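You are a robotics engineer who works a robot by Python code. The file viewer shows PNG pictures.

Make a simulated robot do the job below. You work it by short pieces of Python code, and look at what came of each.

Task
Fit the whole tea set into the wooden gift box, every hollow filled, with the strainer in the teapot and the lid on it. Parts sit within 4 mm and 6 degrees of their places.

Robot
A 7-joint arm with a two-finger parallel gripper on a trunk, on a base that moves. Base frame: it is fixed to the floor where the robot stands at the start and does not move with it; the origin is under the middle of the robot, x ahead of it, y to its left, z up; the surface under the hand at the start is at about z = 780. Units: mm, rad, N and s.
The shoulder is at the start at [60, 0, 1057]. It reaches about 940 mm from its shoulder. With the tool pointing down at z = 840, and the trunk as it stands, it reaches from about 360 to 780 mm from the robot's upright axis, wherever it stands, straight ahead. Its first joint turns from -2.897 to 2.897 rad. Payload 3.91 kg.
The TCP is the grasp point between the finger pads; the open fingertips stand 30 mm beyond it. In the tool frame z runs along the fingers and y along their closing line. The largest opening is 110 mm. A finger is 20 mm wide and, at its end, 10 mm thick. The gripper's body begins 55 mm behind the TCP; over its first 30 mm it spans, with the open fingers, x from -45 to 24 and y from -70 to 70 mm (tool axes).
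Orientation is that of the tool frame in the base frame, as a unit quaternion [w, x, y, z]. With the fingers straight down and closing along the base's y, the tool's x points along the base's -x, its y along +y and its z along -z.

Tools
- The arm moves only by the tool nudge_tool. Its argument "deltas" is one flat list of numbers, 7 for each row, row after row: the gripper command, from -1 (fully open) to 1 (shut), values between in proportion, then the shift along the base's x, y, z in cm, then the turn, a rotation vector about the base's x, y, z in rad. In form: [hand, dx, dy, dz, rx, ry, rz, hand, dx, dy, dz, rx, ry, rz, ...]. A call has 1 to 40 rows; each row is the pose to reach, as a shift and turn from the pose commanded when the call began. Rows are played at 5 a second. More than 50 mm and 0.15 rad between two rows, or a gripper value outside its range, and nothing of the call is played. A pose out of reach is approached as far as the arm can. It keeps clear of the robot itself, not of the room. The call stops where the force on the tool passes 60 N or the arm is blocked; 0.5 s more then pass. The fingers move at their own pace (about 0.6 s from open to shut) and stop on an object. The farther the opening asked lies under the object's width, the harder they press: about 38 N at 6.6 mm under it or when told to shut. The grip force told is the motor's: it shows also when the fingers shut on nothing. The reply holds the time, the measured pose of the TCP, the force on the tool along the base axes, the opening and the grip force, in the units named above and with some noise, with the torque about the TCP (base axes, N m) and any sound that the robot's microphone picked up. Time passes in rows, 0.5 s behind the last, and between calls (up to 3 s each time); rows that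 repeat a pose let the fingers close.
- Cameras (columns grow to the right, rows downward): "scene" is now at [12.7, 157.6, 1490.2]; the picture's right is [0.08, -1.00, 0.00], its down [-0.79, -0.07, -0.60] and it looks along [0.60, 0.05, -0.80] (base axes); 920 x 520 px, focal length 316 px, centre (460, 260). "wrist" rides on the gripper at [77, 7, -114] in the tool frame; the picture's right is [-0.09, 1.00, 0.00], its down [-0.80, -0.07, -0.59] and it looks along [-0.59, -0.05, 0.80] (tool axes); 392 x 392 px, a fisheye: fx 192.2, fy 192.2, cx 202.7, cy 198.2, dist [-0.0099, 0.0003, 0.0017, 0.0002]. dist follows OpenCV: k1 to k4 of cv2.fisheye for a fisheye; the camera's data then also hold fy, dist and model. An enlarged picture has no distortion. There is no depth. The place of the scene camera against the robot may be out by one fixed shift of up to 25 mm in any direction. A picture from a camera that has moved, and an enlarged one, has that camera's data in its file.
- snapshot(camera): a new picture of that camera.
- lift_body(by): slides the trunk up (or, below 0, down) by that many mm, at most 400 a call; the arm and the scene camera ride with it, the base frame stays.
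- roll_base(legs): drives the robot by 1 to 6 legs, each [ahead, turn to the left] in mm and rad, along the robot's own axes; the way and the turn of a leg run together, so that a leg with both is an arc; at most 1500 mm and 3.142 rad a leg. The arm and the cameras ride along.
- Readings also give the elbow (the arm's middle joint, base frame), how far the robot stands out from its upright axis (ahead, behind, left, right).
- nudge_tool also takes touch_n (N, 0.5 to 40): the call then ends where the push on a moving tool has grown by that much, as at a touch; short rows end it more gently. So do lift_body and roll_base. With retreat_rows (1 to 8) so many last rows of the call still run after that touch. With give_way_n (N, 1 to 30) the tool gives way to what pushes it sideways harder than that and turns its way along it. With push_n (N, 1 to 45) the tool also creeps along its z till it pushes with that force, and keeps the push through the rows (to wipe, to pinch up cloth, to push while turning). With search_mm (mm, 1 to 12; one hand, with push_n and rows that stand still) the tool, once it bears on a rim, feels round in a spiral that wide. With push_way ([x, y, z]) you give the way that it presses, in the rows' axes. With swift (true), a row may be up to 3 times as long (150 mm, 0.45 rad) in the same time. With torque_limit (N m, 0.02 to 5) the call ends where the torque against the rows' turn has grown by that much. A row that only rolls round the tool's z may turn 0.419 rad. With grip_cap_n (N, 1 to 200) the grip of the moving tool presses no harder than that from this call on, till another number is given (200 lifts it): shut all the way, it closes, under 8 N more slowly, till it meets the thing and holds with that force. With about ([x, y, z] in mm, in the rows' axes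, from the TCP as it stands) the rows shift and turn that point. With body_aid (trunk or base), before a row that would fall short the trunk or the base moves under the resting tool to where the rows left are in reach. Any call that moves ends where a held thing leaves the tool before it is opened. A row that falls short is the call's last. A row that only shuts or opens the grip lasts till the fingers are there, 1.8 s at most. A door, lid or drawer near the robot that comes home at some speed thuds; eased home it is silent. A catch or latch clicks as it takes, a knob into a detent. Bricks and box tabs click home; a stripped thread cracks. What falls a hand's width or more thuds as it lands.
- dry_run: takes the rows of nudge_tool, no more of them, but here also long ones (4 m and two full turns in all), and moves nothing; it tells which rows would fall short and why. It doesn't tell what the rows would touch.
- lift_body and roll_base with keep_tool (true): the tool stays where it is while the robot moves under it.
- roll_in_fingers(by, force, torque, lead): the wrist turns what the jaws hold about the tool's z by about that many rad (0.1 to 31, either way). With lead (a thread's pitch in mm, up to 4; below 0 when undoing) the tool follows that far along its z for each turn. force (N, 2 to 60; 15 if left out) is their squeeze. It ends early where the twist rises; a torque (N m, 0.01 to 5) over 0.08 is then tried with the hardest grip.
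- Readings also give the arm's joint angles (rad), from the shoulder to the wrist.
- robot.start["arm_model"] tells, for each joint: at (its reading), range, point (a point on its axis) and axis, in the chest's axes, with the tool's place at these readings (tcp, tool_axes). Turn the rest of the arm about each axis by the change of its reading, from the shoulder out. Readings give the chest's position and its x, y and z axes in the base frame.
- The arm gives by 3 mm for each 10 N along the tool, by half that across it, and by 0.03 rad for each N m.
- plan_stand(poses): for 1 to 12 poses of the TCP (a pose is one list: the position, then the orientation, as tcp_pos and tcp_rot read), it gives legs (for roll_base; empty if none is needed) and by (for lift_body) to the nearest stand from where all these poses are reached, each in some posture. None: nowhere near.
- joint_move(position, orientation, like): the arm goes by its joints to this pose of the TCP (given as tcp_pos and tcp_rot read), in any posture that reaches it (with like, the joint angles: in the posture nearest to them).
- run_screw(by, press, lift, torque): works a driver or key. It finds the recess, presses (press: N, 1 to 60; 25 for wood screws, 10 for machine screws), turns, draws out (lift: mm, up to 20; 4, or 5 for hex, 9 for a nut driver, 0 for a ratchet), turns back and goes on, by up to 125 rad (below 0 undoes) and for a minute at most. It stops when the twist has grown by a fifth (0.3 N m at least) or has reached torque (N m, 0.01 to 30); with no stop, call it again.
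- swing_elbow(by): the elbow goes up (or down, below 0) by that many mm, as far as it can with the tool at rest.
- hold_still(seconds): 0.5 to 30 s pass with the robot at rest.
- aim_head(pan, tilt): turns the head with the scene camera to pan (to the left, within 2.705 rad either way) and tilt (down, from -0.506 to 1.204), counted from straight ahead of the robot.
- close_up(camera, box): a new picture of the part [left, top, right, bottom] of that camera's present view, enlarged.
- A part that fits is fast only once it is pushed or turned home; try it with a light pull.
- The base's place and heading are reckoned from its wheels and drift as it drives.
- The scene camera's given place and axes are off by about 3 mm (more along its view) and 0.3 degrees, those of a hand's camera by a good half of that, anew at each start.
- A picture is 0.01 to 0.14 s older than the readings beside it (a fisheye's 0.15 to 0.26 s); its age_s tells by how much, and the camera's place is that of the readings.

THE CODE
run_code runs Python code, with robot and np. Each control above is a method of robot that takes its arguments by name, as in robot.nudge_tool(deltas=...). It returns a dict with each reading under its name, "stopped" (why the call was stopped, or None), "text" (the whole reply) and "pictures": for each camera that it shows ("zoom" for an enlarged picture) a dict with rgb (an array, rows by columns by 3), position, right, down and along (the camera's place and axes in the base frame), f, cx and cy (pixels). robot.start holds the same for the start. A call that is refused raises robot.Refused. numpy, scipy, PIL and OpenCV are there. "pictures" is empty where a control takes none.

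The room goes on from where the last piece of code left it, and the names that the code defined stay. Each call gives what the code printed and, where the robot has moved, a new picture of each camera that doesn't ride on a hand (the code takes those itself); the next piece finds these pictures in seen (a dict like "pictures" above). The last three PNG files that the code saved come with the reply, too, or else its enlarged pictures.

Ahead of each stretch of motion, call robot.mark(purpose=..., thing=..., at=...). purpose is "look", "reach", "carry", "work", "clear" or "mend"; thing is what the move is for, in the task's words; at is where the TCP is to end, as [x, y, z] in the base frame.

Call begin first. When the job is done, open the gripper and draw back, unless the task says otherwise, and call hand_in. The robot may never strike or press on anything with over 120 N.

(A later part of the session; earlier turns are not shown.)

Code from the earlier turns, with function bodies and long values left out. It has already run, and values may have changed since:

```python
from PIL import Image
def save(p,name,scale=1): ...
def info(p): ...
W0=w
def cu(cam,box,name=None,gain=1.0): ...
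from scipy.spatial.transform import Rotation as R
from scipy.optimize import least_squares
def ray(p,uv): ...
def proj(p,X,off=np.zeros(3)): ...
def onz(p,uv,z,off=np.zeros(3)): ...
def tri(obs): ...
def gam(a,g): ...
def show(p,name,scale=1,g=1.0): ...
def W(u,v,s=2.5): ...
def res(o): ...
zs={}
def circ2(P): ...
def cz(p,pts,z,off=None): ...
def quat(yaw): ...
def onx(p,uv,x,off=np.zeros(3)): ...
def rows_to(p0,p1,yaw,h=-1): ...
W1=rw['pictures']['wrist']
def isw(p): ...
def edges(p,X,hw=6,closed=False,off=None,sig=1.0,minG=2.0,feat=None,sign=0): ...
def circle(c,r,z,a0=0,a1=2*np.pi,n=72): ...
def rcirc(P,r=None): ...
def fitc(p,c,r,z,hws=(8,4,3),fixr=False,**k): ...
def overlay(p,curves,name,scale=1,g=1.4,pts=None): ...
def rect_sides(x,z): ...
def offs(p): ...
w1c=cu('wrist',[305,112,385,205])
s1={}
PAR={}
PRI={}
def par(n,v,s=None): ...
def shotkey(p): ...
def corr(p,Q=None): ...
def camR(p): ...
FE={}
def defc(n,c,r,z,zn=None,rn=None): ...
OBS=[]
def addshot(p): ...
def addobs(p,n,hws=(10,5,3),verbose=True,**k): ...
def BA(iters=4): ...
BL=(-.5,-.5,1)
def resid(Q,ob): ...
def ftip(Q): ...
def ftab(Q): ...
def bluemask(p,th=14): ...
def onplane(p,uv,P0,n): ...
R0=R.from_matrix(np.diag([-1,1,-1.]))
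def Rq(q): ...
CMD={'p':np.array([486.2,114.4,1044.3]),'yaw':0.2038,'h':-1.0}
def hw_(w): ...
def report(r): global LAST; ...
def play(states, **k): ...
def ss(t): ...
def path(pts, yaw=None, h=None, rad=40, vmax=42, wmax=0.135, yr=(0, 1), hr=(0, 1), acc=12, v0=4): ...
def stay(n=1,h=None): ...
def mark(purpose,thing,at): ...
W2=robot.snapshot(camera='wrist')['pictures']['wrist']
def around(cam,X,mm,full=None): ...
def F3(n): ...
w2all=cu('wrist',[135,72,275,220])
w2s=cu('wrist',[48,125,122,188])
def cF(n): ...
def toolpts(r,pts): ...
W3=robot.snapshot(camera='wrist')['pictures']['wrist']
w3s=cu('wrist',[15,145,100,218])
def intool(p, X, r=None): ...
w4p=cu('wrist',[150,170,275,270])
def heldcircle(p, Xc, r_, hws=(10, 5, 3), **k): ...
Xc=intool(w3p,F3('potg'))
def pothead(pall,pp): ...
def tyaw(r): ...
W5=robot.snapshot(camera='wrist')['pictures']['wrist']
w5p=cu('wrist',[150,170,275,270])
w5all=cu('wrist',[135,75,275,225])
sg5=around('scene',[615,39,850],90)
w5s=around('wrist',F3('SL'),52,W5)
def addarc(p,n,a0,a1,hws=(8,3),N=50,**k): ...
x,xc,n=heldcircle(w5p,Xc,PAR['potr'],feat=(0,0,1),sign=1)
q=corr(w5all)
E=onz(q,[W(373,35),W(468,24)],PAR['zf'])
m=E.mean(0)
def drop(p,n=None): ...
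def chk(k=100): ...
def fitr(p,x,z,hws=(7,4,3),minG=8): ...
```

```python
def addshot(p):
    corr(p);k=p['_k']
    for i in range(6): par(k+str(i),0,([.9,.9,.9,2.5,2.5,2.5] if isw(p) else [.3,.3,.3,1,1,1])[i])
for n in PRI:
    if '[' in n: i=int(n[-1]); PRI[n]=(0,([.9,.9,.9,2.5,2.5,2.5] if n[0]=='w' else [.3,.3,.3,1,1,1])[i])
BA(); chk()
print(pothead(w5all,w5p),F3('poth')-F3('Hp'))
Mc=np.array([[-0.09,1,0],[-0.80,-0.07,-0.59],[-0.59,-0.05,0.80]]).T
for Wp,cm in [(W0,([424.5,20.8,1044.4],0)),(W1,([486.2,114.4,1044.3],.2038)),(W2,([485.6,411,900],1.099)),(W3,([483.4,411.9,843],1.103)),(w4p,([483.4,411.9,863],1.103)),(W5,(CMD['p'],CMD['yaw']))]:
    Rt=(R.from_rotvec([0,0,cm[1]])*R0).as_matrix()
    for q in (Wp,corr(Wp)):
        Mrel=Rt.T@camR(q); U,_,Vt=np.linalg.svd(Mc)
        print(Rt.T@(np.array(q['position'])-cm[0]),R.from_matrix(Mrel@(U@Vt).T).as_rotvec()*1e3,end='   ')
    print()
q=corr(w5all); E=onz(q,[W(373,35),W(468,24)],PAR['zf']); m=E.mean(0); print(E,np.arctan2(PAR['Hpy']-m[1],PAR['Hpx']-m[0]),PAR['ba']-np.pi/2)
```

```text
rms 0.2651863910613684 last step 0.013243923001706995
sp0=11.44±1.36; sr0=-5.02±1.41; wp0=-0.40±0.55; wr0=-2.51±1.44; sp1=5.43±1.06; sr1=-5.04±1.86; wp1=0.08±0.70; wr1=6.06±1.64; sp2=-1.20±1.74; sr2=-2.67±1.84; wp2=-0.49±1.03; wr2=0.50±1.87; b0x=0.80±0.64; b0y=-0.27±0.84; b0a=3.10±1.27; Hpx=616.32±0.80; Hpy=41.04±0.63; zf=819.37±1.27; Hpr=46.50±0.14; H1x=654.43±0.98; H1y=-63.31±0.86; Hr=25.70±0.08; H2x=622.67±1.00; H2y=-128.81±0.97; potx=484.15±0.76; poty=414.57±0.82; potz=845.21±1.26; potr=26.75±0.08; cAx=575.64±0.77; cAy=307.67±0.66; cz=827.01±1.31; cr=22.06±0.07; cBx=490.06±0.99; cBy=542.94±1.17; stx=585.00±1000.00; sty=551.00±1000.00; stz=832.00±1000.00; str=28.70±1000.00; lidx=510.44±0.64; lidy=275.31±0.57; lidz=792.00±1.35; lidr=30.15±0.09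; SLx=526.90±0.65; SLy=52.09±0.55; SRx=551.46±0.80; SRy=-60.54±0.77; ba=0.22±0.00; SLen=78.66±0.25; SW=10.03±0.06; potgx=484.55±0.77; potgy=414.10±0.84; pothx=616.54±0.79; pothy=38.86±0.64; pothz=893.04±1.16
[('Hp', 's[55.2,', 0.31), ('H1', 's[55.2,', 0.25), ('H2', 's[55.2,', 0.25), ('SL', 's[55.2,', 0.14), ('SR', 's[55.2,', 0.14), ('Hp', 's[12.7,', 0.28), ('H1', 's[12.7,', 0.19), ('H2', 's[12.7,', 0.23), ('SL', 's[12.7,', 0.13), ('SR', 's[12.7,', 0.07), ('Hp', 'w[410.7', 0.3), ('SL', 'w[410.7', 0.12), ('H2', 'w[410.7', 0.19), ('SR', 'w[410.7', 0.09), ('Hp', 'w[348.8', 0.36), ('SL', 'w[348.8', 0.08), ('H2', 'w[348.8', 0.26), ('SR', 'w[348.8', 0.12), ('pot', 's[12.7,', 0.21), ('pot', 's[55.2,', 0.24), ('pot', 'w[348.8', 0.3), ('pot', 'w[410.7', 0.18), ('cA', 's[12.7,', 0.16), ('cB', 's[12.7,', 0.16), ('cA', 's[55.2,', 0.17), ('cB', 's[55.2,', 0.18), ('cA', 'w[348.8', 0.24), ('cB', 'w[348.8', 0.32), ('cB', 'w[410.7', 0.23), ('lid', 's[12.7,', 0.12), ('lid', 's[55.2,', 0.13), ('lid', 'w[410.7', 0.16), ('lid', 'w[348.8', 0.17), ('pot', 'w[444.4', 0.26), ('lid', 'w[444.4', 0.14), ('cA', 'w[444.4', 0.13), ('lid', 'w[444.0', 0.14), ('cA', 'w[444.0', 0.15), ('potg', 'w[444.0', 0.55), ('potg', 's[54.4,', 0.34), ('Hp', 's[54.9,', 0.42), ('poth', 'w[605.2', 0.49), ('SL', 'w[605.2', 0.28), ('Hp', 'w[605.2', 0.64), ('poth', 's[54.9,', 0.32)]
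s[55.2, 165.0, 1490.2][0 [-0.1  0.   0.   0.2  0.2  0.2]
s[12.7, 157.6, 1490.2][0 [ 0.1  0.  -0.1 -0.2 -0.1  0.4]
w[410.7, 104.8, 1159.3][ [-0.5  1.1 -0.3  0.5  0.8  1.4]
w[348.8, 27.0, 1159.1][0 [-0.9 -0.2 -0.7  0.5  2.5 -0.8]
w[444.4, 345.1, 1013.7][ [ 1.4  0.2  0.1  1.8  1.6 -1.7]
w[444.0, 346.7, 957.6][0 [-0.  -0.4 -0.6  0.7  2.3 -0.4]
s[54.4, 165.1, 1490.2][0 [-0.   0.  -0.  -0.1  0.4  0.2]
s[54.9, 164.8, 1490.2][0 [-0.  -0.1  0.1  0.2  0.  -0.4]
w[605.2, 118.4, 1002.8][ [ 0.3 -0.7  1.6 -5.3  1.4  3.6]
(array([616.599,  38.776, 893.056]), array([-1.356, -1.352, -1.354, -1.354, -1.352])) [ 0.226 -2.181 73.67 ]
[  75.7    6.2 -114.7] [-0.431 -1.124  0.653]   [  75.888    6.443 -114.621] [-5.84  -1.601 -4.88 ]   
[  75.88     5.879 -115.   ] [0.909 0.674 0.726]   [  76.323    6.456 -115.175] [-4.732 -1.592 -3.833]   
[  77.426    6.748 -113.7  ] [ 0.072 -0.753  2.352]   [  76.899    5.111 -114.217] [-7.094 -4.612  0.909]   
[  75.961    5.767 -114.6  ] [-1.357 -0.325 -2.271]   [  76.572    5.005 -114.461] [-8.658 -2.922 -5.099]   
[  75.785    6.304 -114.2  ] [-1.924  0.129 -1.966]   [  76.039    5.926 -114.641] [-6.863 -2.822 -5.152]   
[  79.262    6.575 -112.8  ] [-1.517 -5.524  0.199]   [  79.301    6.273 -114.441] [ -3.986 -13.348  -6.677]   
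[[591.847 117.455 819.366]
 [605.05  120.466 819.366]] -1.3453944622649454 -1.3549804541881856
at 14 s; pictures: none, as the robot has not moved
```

```python
p=CMD['p']+[-0.4,2.3,0]
mark('carry','teapot',[p[0],p[1],849.5])
st=path([[p[0],p[1],882],[p[0],p[1],848.3]],rad=3,vmax=5,acc=1.2,v0=1.2); print(len(st))
r=play(st,touch_n=5)
w6all=cu('wrist',[120,60,290,230]); overlay(corr(w6all),[cF('Hp')],'b.png',2.5)
w6p=cu('wrist',[150,170,275,270]); print(heldcircle(w6p,Xc,PAR['potr'],feat=(0,0,1),sign=1),F3('Hp'))
sg6=around('scene',[615,50,830],80); overlay(corr(sg6),[cF('Hp')],'c.png',1.2,1.6)
```

```text
12
   planned end [615.228  41.852 848.3  ]
stopped stopped in row 12: the force on the tool changed by as much as was asked; the commanded pose now lies on the row's line, as far along as the tool got | t 16.6 tcp [614.9, 42.3, 853.9] err [0. 0. 0.] rot err mrad [-4.  1.  1.] F [0.0, 0.2, -1.5] T [0.05, 0.02, -0.02] w 87.8 gf 29.8 chest [74.8, 8.0, 1056.5] q [-0.089, 0.686, -0.314, 1.916, 0.353, 0.592, 1.107]
  extra: ["joints allow a turn about the tool's z of: [2.443, -5.236]", "stopped in row 12: the force on the tool changed by as much as was asked; the commanded pose now lies on the row's line, as far along as the tool got"]
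(array([616.166,  40.581, 853.587]), array([  0.409,  -3.105, 137.435]), 76) [616.315  41.041 819.366]
at 17 s; pictures: scene, b.png, c.png
```

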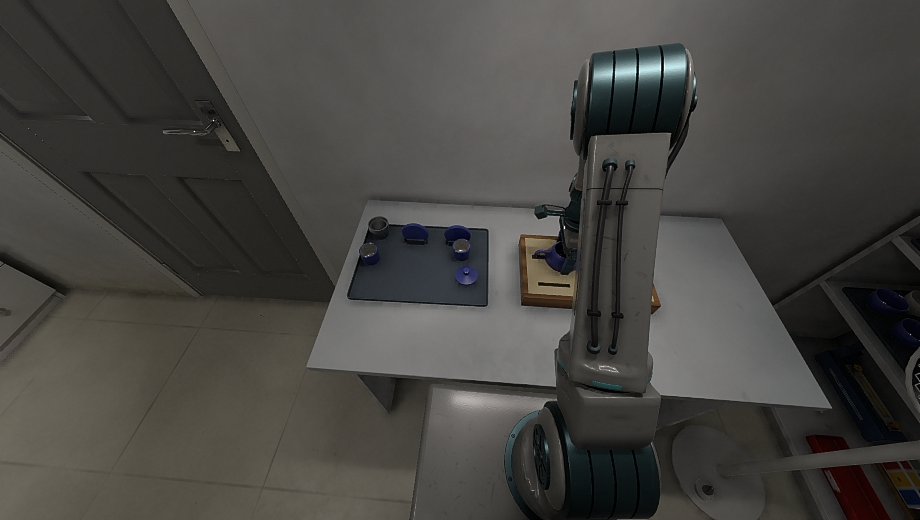

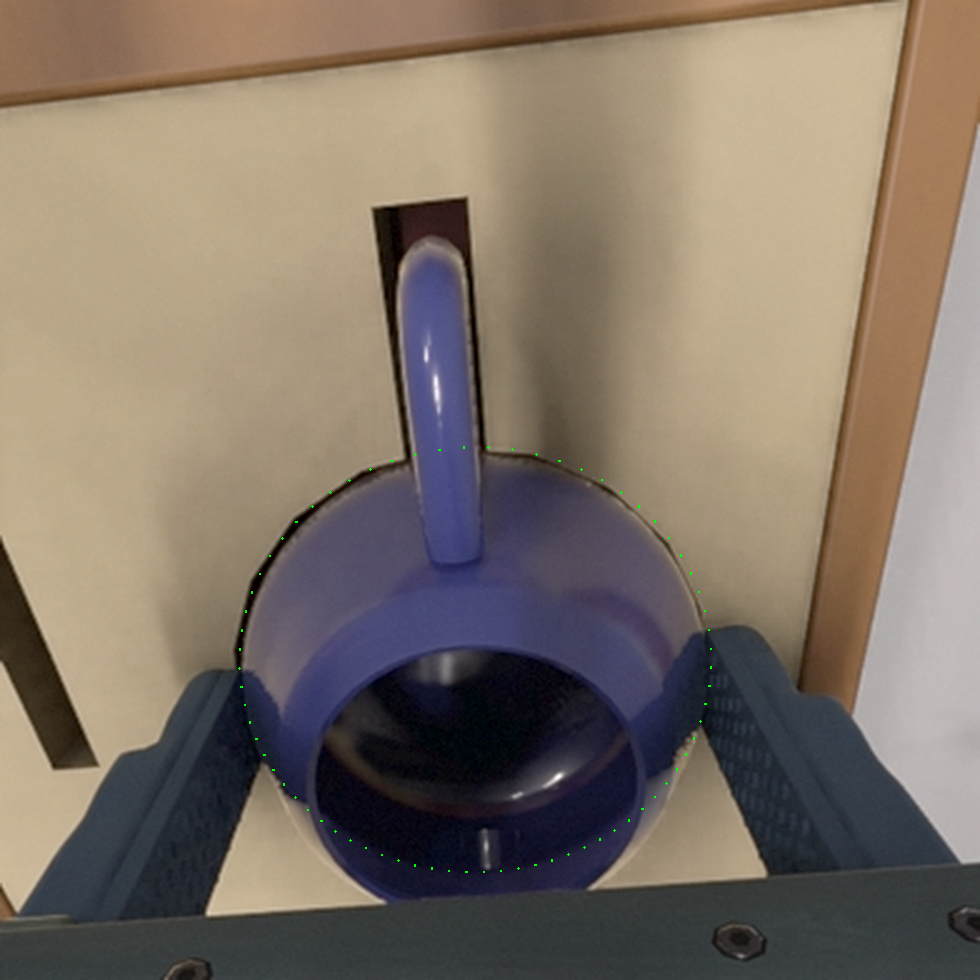

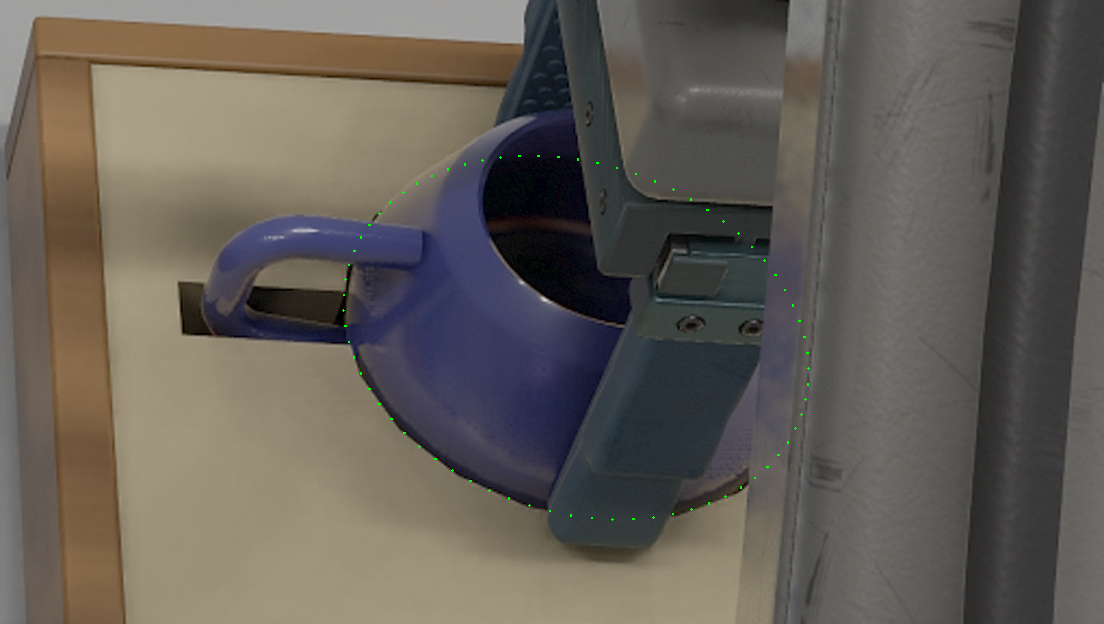

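```python
print(w6p['position'],corr(w6p)['position'])
W6=robot.snapshot(camera='wrist')['pictures']['wrist']; print(W6['position'])
w6s=around('wrist',F3('SL'),52,W6); addobs(w6s,'SL',hws=(16,4,3))
defc('pots',(616.2,40.6),26.6,853.6,None,'potr')
addobs(w6p,'pots',hws=(8,4,3),feat=(0,0,1),sign=1); addarc(sg6,'pots',0.8,3.0,hws=(12,5,3),feat=(0,0,1),minG=4)
s6b=around('scene',F3('SL'),60); addobs(s6b,'SL')
BA(); chk(4); print(F3('pots')-F3('Hp'))
print('tray',tri([(corr(zs['sauL']),(634,428)),(corr(s1['pot']),(572,49)),(corr(w1c),W(87,704)),(corr(w2all),W(175,755))]))
```

```text
[605.4 119.4 965.1] [604.978 119.57  965.542]
[605.4 119.4 965.1]
SL w[605.4, [525.864  51.391   0.219  78.634  10.071] 0.0
pots w[605.4, [616.144  40.633  26.732] (0.13, 48)
pots [618.267  40.988] 50
SL s[54.8,  [526.935  51.923   0.216  78.878  10.193] 0.05
rms 0.26595621002976627 last step 0.0003449661737966206
sp0=11.19±1.33; sr0=-5.34±1.37; wp0=-0.17±0.51; wr0=-2.05±1.36; sp1=5.32±1.05; sr1=-4.82±1.80; wp1=0.15±0.67; wr1=5.81±1.61; sp2=-1.36±1.70; sr2=-2.59±1.80; wp2=-0.91±0.94; wr2=1.00±1.83; b0x=0.71±0.63; b0y=-0.34±0.83; b0a=3.08±1.25; Hpx=615.88±0.67; Hpy=41.02±0.56; zf=819.59±1.16; Hpr=46.49±0.13; H1x=653.97±0.84; H1y=-63.33±0.78; Hr=25.69±0.08; H2x=622.23±0.87; H2y=-128.82±0.87; potx=483.73±0.71; poty=414.42±0.77; potz=845.56±1.17; potr=26.73±0.08; cAx=575.15±0.68; cAy=307.56±0.60; cz=827.35±1.22; cr=22.05±0.06; cBx=489.65±0.95; cBy=542.72±1.11; stx=585.00±1000.00; sty=551.00±1000.00; stz=832.00±1000.00; str=28.70±1000.00; lidx=509.97±0.56; lidy=275.22±0.51; lidz=792.37±1.25; lidr=30.13±0.08; SLx=526.49±0.53; SLy=52.08±0.48; SRx=551.04±0.68; SRy=-60.55±0.69; ba=0.22±0.00; SLen=78.71±0.23; SW=10.05±0.06; potgx=484.15±0.71; potgy=413.96±0.79; pothx=616.12±0.67; pothy=38.87±0.57; pothz=893.28±1.08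; potsx=617.05±0.66; potsy=41.31±0.57; potsz=854.54±1.12
[('SL', 'w[605.4', 0.15), ('pots', 'w[605.4', 0.46), ('pots', 's[54.8,', 0.12), ('SL', 's[54.8,', 0.15)]
w[605.4, 119.4, 965.1][0 [ 0.7  0.4  0.6  1.  -0.9 -2. ]
s[54.8, 164.7, 1490.1][0 [ 0.   0.  -0.   0.1  0.1  0.2]
[ 1.172  0.285 34.942]
tray (array([583.252, 422.898, 781.87 ]), [0.7050298706963238, 0.22879865194314497, 0.3592023547173316, 0.6677631281192375])
at 17 s; pictures: 089_zoom.png, 091_zoom.png
```

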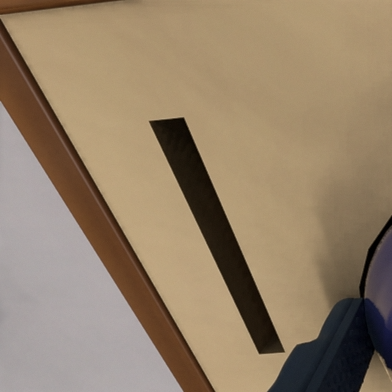

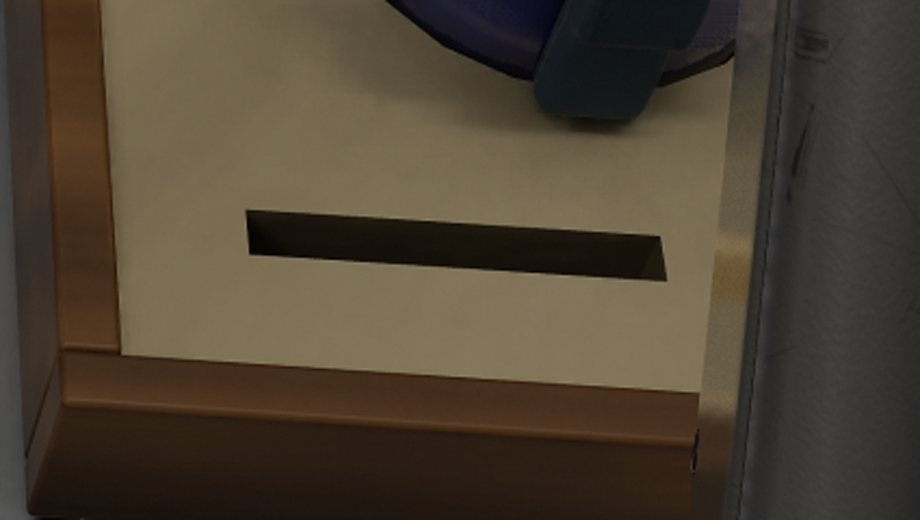

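```python
CMD['p']=np.array([615.2,41.85,851.5])
def nvec(a,t): return np.array([np.cos(a)*np.cos(t),np.sin(a)*np.cos(t),np.sin(t)])
def disc(c,a,t,r_,d=0,a0=0,a1=2*np.pi,n=90):
    N=nvec(a,t); u=np.array([-np.sin(a),np.cos(a),0]); v=np.cross(N,u); th=np.linspace(a0,a1,n)[:,None]
    return np.array(c)+d*N+r_*(np.cos(th)*u+np.sin(th)*v)
s6R=around('scene',[620,335,825],55); s6L=around('scene',[595,450,825],55)
show(w3s,'a.png',2.2,1.5); show(w2s,'b.png',2.2,1.5); 
Image.fromarray(np.vstack([gam(s6L['rgb'],1.8),gam(s6R['rgb'],1.8)])).save('c.png')
A=tri([(corr(zs['sauL']),(634,428)),(corr(s1['pot']),(572,49)),(corr(w1c),W(87,704)),(corr(w2all),W(175,755))])[0]
B=tri([(corr(zs['sauL']),(358,457)),(corr(s1['pot']),(402,42)),(corr(w1c),W(203,693)),(corr(w2all),W(323,857))])[0]
print(A,B,(A+B)/2,np.arctan2(A[0]-B[0],B[1]-A[1]))
print(onz(corr(zs['sauL']),[(634,428),(358,457),(308,441),(335,438),(655,405),(680,402)],781.8))
```

```text
[583.252 422.898 781.87 ] [571.774 471.042 781.563] [577.513 446.97  781.716] 0.2340547936617382
[[582.537 422.39  781.8  ]
 [571.203 470.759 781.8  ]
 [574.09  480.858 781.8  ]
 [575.236 476.148 781.8  ]
 [588.298 419.854 781.8  ]
 [589.424 415.456 781.8  ]]
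at 17 s; pictures: a.png, b.png, c.png
```

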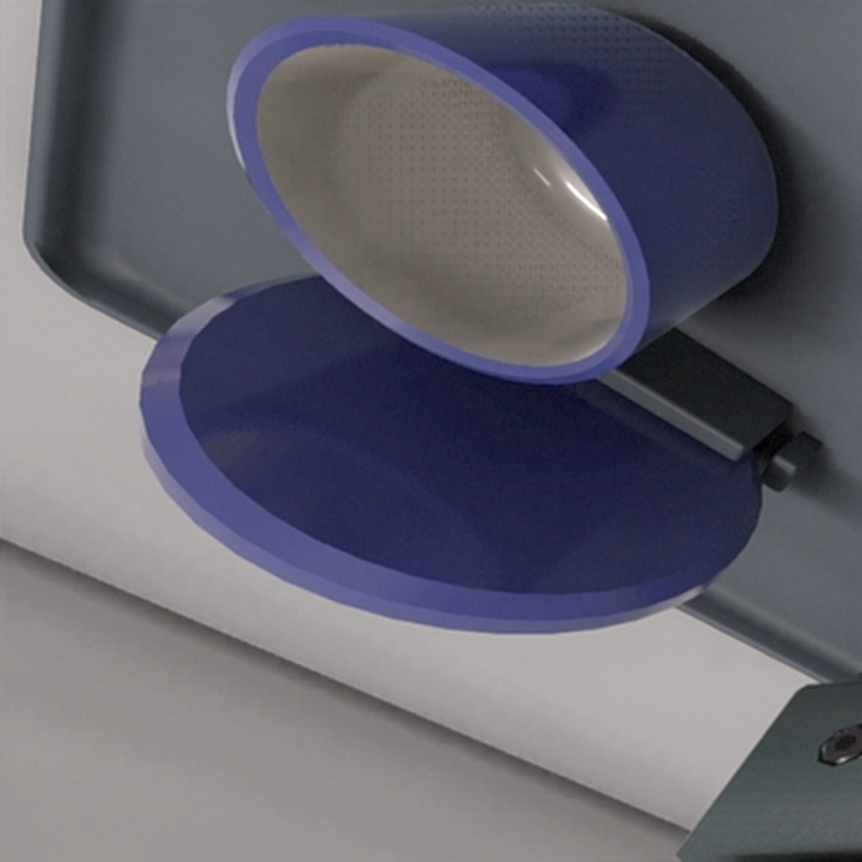

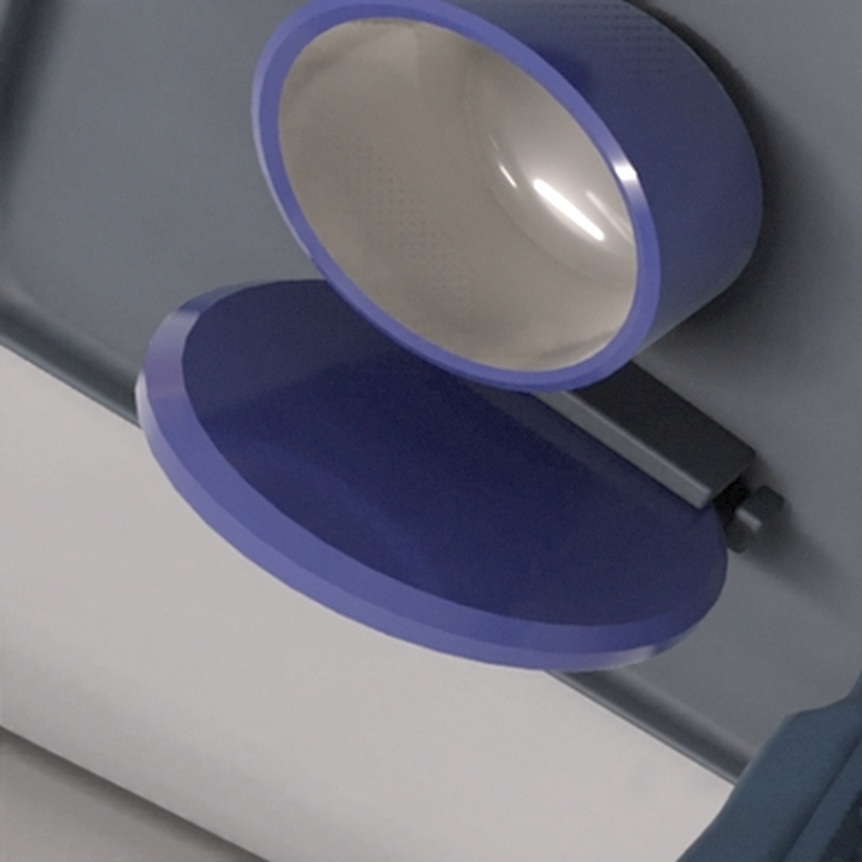

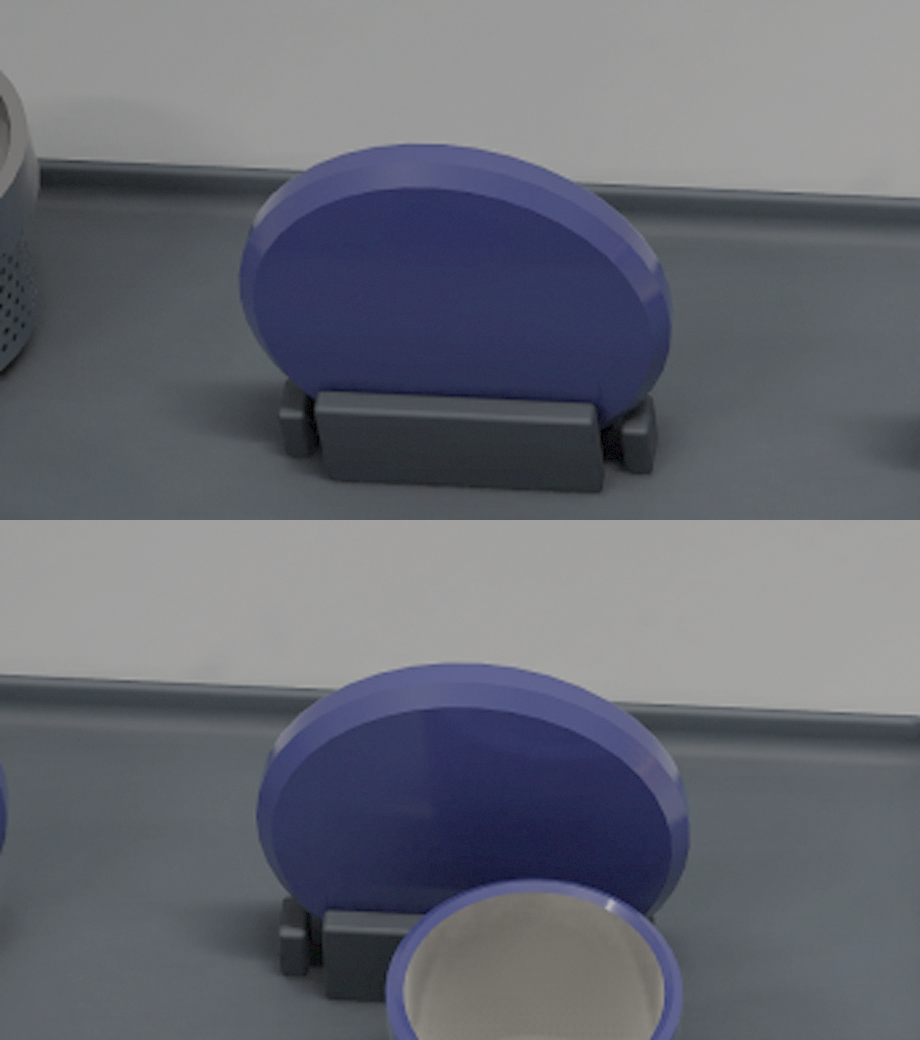

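```python
def discres(q,uv,c,a,t,r_,d=0):
    # image distance to the projected circle, in mm at that range
    C=proj(q,disc(c,a,t,r_,d,n=1441)); uv=np.array(uv,float)
    j=np.argmin(((uv[:,None]-C[None])**2).sum(2),1); j=np.clip(j,1,len(C)-2)
    T=C[j+1]-C[j-1]; T/=np.linalg.norm(T,axis=1,keepdims=True)
    e=(uv-C[j])[:,0]*T[:,1]-(uv-C[j])[:,1]*T[:,0]
    return e*np.linalg.norm(np.array(c)-q['position'])/q['f']
sc=lambda L,s:[(u/s,v/s) for u,v in L]
faceR=[(w3s,sc([(180,388),(190,345),(235,305),(205,455),(300,530),(400,571),(500,590),(600,594),(680,578)],2.2)),(w2s,sc([(183,365),(195,322),(240,292),(215,445),(300,525),(400,585),(500,619),(600,626),(670,605)],2.2)),
 (s6R,[(272,300),(290,255),(350,208),(460,186),(570,207),(640,252),(673,320)])]
backR=[(w3s,sc([(141,420),(165,478),(250,555),(350,603),(450,628),(550,633),(640,618)],2.2)),(w2s,sc([(136,405),(165,470),(250,555),(350,618),(450,657),(550,672),(620,666)],2.2)),(s6R,[(290,208),(360,160),(460,142),(560,158),(640,203),(675,250)])]
def rs_(x):
    c=x[:3];a,t,r1,r2,d=x[3:]
    return np.concatenate([discres(corr(p),u,c,a,t,r1) for p,u in faceR]+[discres(corr(p),u,c,a,t,r2,d) for p,u in backR])
f=least_squares(rs_,[612,335,820,.23,0,35,37.7,7]); print(f.x,np.std(f.fun))
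def discfit(x,views,hws=(6,3),free=None,prior=None):
    x=np.array(x,float); free=list(range(8)) if free is None else free
    for hw in hws:
        O=[]
        for p,kind,a0,a1 in views:
            q=corr(p); r_,d=(x[5],0) if kind=='f' else (x[6],x[7])
            uv,_=edges(q,disc(x[:3],x[3],x[4],r_,d,a0,a1,50),hw,minG=1.5,feat=(None if kind=='f' else BL)); O.append((q,kind,uv))
        def rr(y):
            z=x.copy(); z[free]=y
            e=np.concatenate([discres(q,uv,z[:3],z[3],z[4],*((z[5],0) if k=='f' else (z[6],z[7]))) for q,k,uv in O if len(uv)])
            return e if prior is None else np.r_[e,prior(z)]
        f=least_squares(rr,x[free],loss='cauchy',f_scale=.2,diff_step=None,x_scale=np.array([1,1,1,.02,.02,1,1,1])[free]); x[free]=f.x
    return x,float(np.median(abs(f.fun))),[len(o[2]) for o in O]
vR=[(p,'f',-.1,3.2) for p in (w3s,w2s,s6R,zs['sauR'])]+[(w3s,'b',.6,2.6),(w2s,'b',.6,2.6),(s6R,'b',.6,2.8),(zs['sauR'],'b',.6,2.8)]
xR,e,n=discfit(f.x,vR); print(xR,e,n)
x0=xR.copy(); x0[:2]=np.array([577.3,446.8])+7*nvec(.23,0)[:2]
vL=[(p,'f',-.1,3.2) for p in (s6L,zs['sauL'])]+[(s6L,'b',.8,2.8),(zs['sauL'],'b',.8,2.8)]
xL,e,n=discfit(x0,vL,hws=(12,6,3),free=[0,1]); print(xL,e,n)
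xL,e,n=discfit(xL,vL+[(w1c,'b',1.2,3.0)],hws=(4,3),free=[0,1,3,4]); print(xL,e,n)
def dcurves(x): return [disc(x[:3],x[3],x[4],x[5]),disc(x[:3],x[3],x[4],x[6],x[7])]
overlay(corr(w3s),dcurves(xR),'a.png',2);overlay(corr(s6L),dcurves(xL),'b.png',1,1.8)
```

```text
[611.795 329.483 818.617   0.22    0.019  35.155  37.617   7.444] 0.4322926158628189
[610.249 329.444 819.341   0.233  -0.003  35.041  37.868   7.509] 0.06312315943860243 [45, 50, 50, 50, 50, 50, 50, 50]
[582.629 446.756 819.341   0.233  -0.003  35.041  37.868   7.509] 0.045871393535265335 [48, 48, 50, 50]
[582.673 446.823 819.341   0.237  -0.002  35.041  37.868   7.509] 0.08466404061675664 [48, 48, 50, 50, 50]
at 17 s; pictures: a.png, b.png
```

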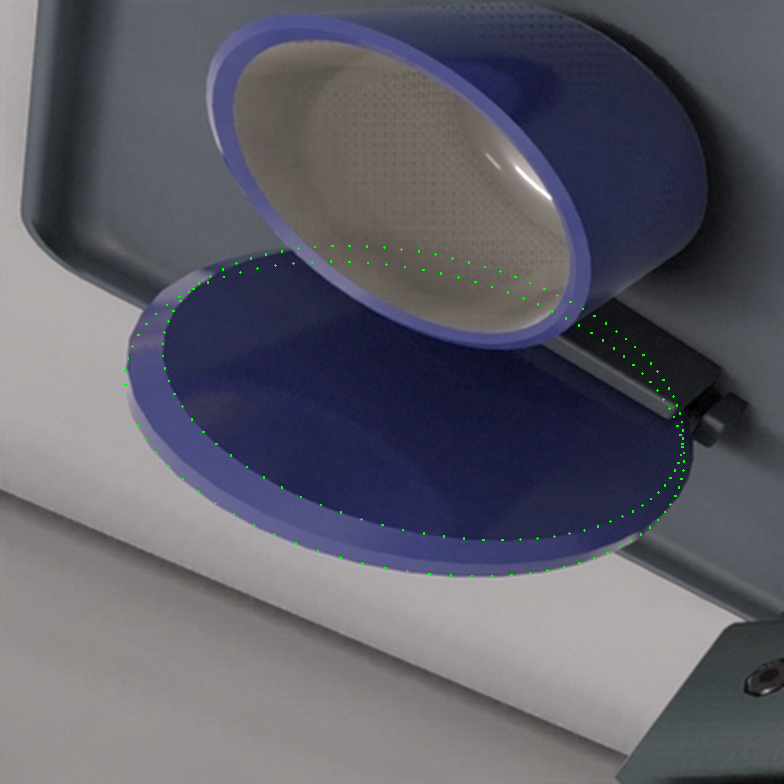

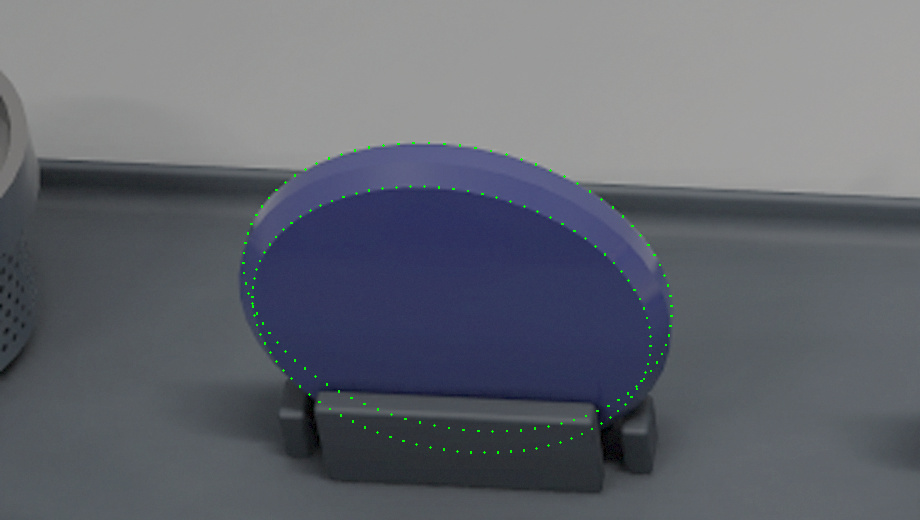

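```python
mark('clear','teapot',CMD['p']+[0,0,50])
r=play(stay(2,hw_(103)))
gR=xR[:3]+3.7*nvec(xR[3],0)
mark('reach','saucer',[gR[0],gR[1],864.5])
p=CMD['p']
st=path([[p[0],p[1],925],[gR[0],gR[1],930],[gR[0],gR[1],897]],yaw=xR[3]-np.pi/2,h=hw_(30),rad=[45,30],hr=(.3,.75),vmax=42)
r=play(st)
W7=robot.snapshot(camera='wrist')['pictures']['wrist']; show(W7,'a.png',2.5,1.3)
w7=cu('wrist',[150,105,260,215]); overlay(corr(w7),dcurves(xR),'b.png',2.5)
def camtcp(p):
    Rt=(R.from_rotvec([0,0,CMD['yaw']])*R0); return np.array(p['position'])-Rt.apply([76.5,6.4,-114.3])
print('cam-implied err',camtcp(W7)-CMD['p'])
```

```text
stopped None | t 17.4 tcp [615.0, 40.4, 852.2] err [-0.2 -1.5  0.7] rot err mrad [-2.  1.  1.] F [0.4, 0.4, 0.9] T [0.01, -0.03, 0.0] w 103.1 gf 0.1 chest [74.7, 8.0, 1056.6] q [-0.086, 0.688, -0.314, 1.915, 0.353, 0.593, 1.105]
  extra: ['mean force: [-0.46, 0.05, 0.42]', "joints allow a turn about the tool's z of: [2.443, -5.236]"]
stopped None | t 20.4 tcp [612.9, 330.2, 897.6] err [-0.9 -0.1  0.6] rot err mrad [-3.  2. -5.] F [0.3, 0.1, 0.7] T [0.0, 0.02, 0.01] w 30.2 gf 0.1 chest [74.6, 8.0, 1056.7] q [-0.592, 0.777, -0.332, 1.553, 0.302, 0.867, 1.696]
  extra: ["joints allow a turn about the tool's z of: [1.745, -5.585]"]
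cam-implied err [0.284 0.891 1.4  ]
at 20 s; pictures: scene, a.png, b.png
```

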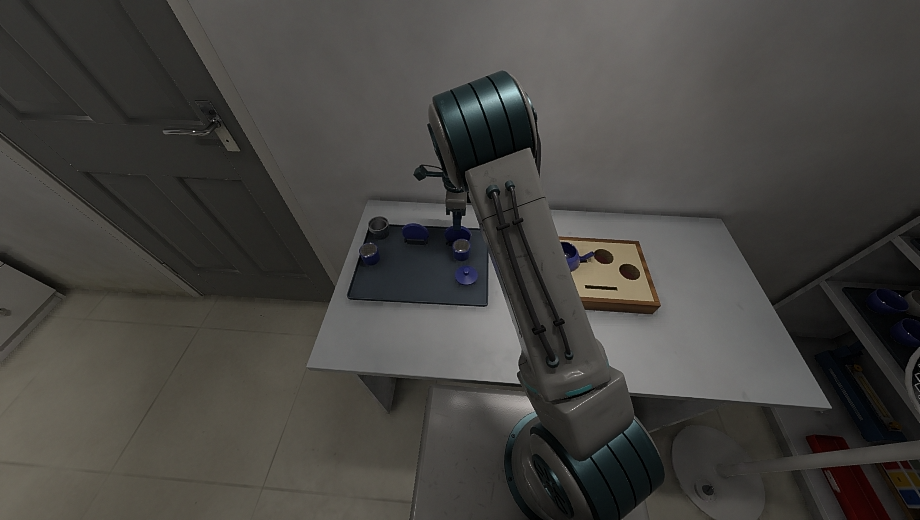

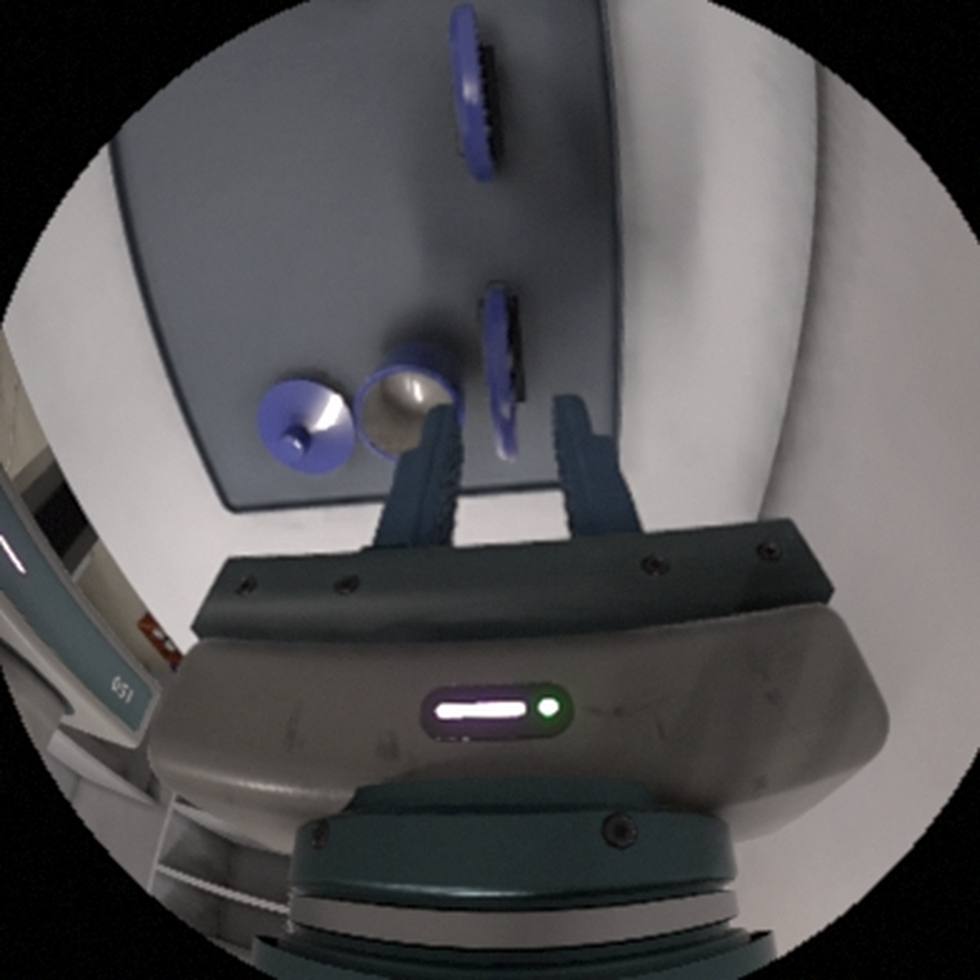

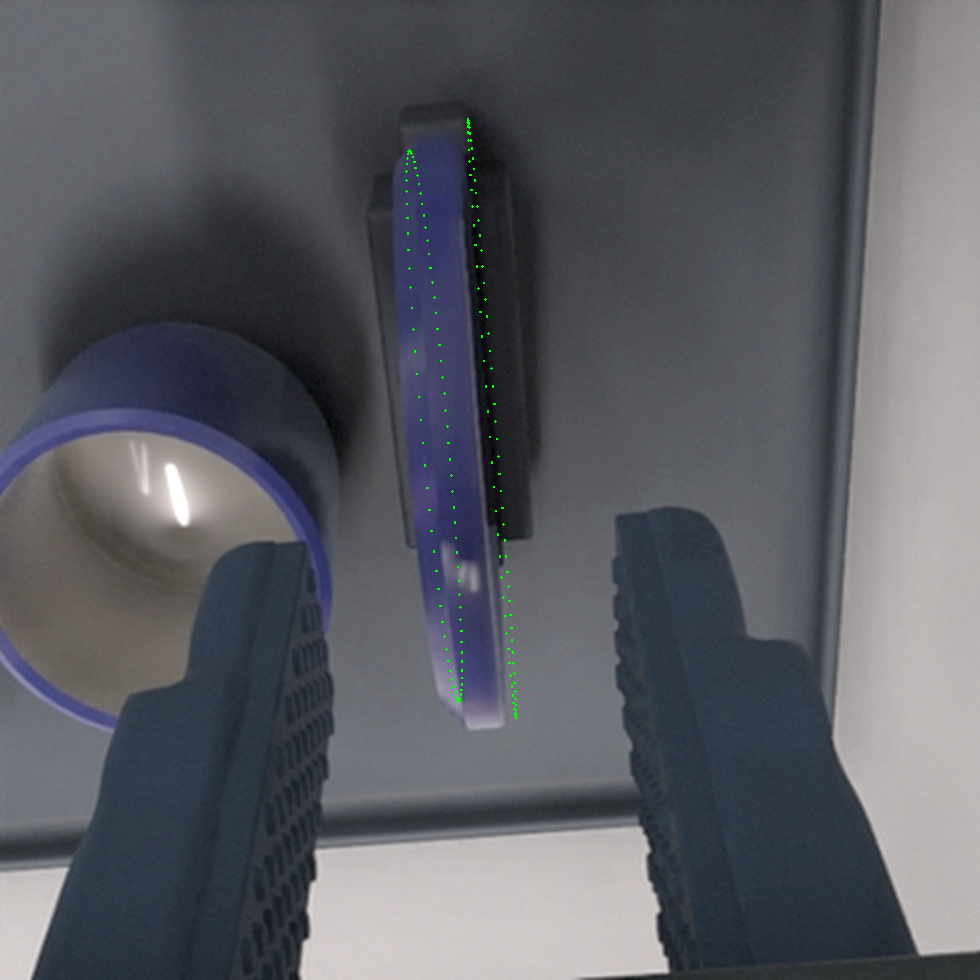

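```python
U,_,Vt=np.linalg.svd(Mc); HE_R=R.from_rotvec(np.array([-6.5,-2.9,-4.2])*1e-3).as_matrix()@U@Vt; HE_p=np.array([76.4,5.9,-114.6])
def toolcam(p):
    q=dict(p); q.update(position=HE_p.copy(),_R=HE_R,corr=True); return q
def cmdcam(p):
    Rt=(R.from_rotvec([0,0,CMD['yaw']])*R0).as_matrix(); q=dict(p); q.update(position=CMD['p']+Rt@HE_p,_R=Rt@HE_R,corr=True); return q
q=toolcam(w7)
print(onx(q,[W(305,543),W(616,515),W(240,930),W(690,930),W(273,545),W(649,512),W(185,683),W(748,637)],10))
print(onz(q,[W(424,600),W(494,600)],42),onz(q,[W(398,300),W(471,300)],46),onz(q,[W(393,200),W(463,200)],60))
w7l=around('wrist',F3('lid'),42,W7); w7c=around('wrist',F3('cA'),36,W7); w7L=cu('wrist',[150,0,235,85])
addobs(w7l,'lid',hws=(16,6,3),feat=(0,0,1),sign=-1); addobs(w7c,'cA',hws=(16,6,3),feat=BL,sign=1)
s7=around('scene',[620,0,830],90); 
BA(); chk(2)
print(camtcp(corr(W7))-CMD['p'])
overlay(corr(w7),dcurves(xR),'b.png',2.5); overlay(corr(w7L),dcurves(xL),'a.png',2); overlay(corr(s7),[cF('Hp'),circle(F3('pots'),26.7,PAR['zf']+33.7)],'c.png',1.2)
```

```text
[[ 10.    -15.164  27.215]
 [ 10.     16.402  27.882]
 [ 10.    -14.886 -33.688]
 [ 10.     15.769 -36.967]
 [ 10.    -18.452  27.352]
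 [ 10.     19.732  27.959]
 [ 10.    -23.696   0.871]
 [ 10.     25.541   1.327]]
[[-5.176 -4.808 42.   ]
 [-5.88   3.2   42.   ]] [[27.657 -4.268 46.   ]
 [27.003  3.304 46.   ]] [[34.144 -4.505 60.   ]
 [33.491  3.095 60.   ]]
lid w[602.7, [508.91  274.312  29.981] (0.05, 72)
cA w[602.7, [573.676 306.332  21.961] (0.12, 51)
rms 0.2701760399616589 last step 0.001138699433697857
sp0=11.47±1.30; sr0=-5.21±1.36; wp0=-0.08±0.45; wr0=-2.67±1.24; sp1=5.48±1.04; sr1=-5.03±1.72; wp1=-0.06±0.66; wr1=5.73±1.48; sp2=-0.66±1.54; sr2=-3.28±1.65; wp2=-1.45±0.90; wr2=0.14±1.70; b0x=0.94±0.61; b0y=-0.29±0.81; b0a=3.13±1.24; Hpx=615.45±0.58; Hpy=41.30±0.51; zf=820.30±1.08; Hpr=46.41±0.11; H1x=653.56±0.75; H1y=-62.85±0.71; Hr=25.65±0.07; H2x=621.94±0.79; H2y=-128.24±0.80; potx=483.17±0.57; poty=413.85±0.60; potz=846.28±1.08; potr=26.68±0.07; cAx=574.42±0.50; cAy=307.26±0.47; cz=828.22±1.10; cr=22.00±0.05; cBx=488.90±0.76; cBy=541.79±0.85; stx=585.00±1000.00; sty=551.00±1000.00; stz=832.00±1000.00; str=28.70±1000.00; lidx=509.49±0.45; lidy=274.96±0.42; lidz=793.18±1.13; lidr=30.06±0.07; SLx=526.20±0.49; SLy=52.27±0.46; SRx=550.80±0.63; SRy=-60.14±0.64; ba=0.22±0.00; SLen=78.58±0.20; SW=10.04±0.05; potgx=483.63±0.59; potgy=413.37±0.63; pothx=615.72±0.58; pothy=39.18±0.53; pothz=893.82±1.03; potsx=616.63±0.58; potsy=41.61±0.53; potsz=855.16±1.06
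[('lid', 'w[602.7', 0.18), ('cA', 'w[602.7', 0.44)]
w[602.7, 407.1, 1012.7][ [ 0.8  0.7  0.3 -1.7  1.1  0.4]
[0.916 2.68  2.74 ]
at 20 s; pictures: b.png, a.png, c.png
```

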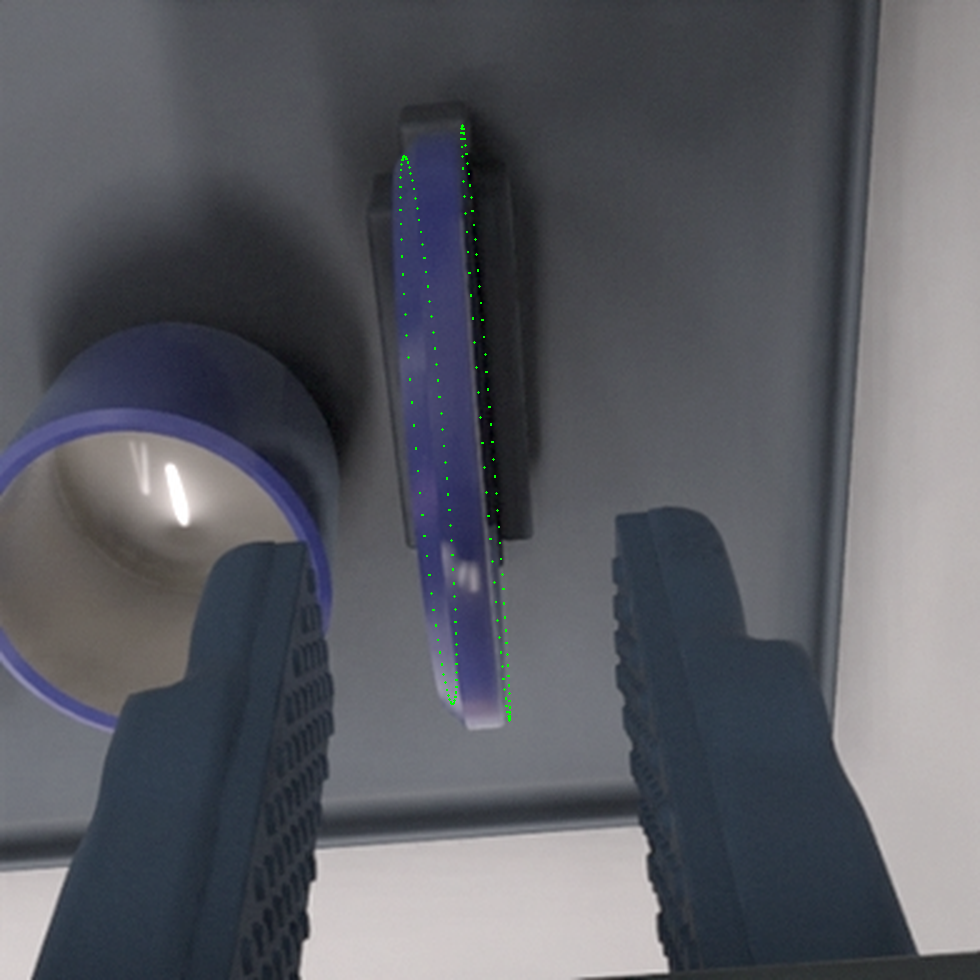

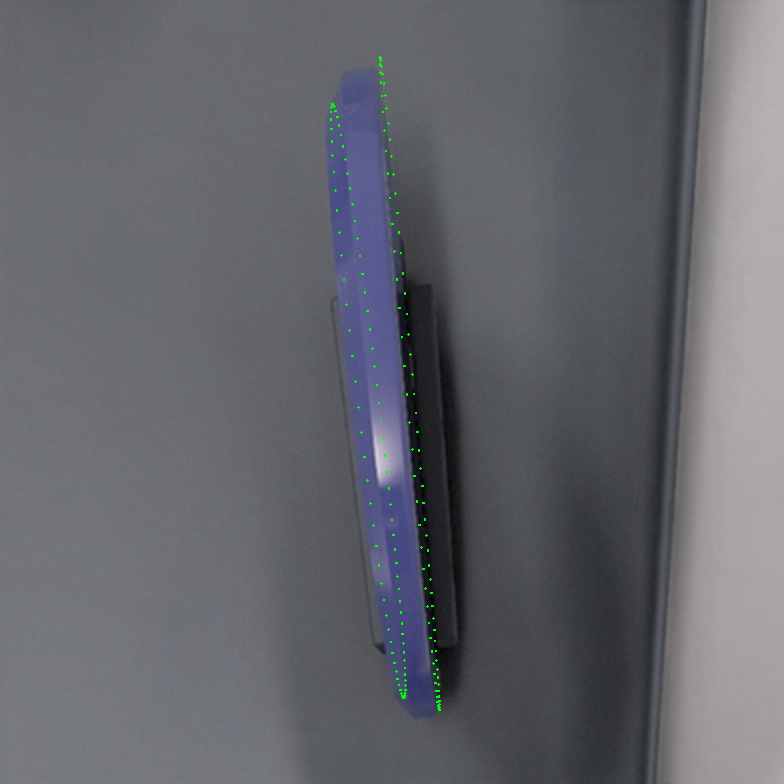

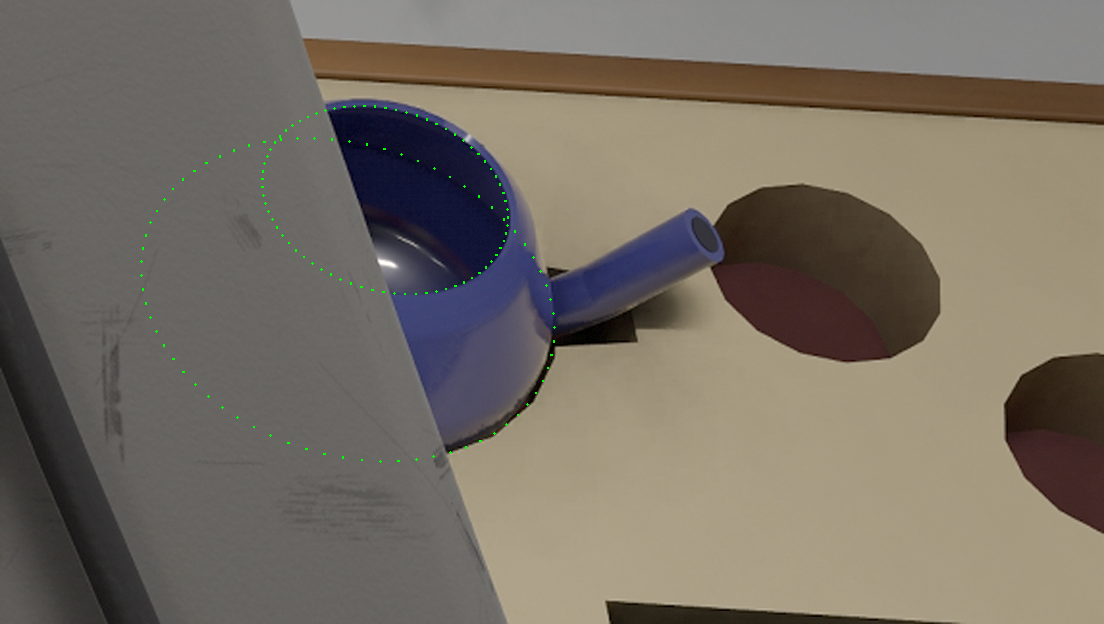

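```python
HE_p[1]=5.3
p=CMD['p']+[-1.0,-1.3,0]
mark('reach','saucer',[p[0],p[1],864])
st=path([[p[0],p[1],888],[p[0],p[1],864]],rad=5,vmax=14,acc=5,v0=3)
st+=[[1.0]+st[-1][1:]]*2
r=play(st,grip_cap_n=30)
W8=robot.snapshot(camera='wrist')['pictures']['wrist']
w8=cu('wrist',[150,115,260,225]); overlay(corr(w8),dcurves(xR),'b.png',2.5)
s8=around('scene',[613,330,840],60); overlay(corr(s8),dcurves(xR),'c.png',1,1.8)
print('cam-implied err',camtcp(W8)-CMD['p'])
```

```text
stopped None | t 22.7 tcp [611.2, 328.3, 863.8] err [-1.6 -0.7 -0.2] rot err mrad [-3.  2. -5.] F [-0.5, -1.3, 0.6] T [-0.02, 0.0, 0.0] w 7.0 gf 29.3 chest [74.7, 8.1, 1056.6] q [-0.579, 0.827, -0.314, 1.566, 0.321, 0.803, 1.682]
  extra: ['mean force: [-0.28, -0.1, 0.73]', "joints allow a turn about the tool's z of: [1.745, -5.585]"]
cam-implied err [ 1.184  1.091 -1.1  ]
at 23 s; pictures: scene, b.png, c.png
```

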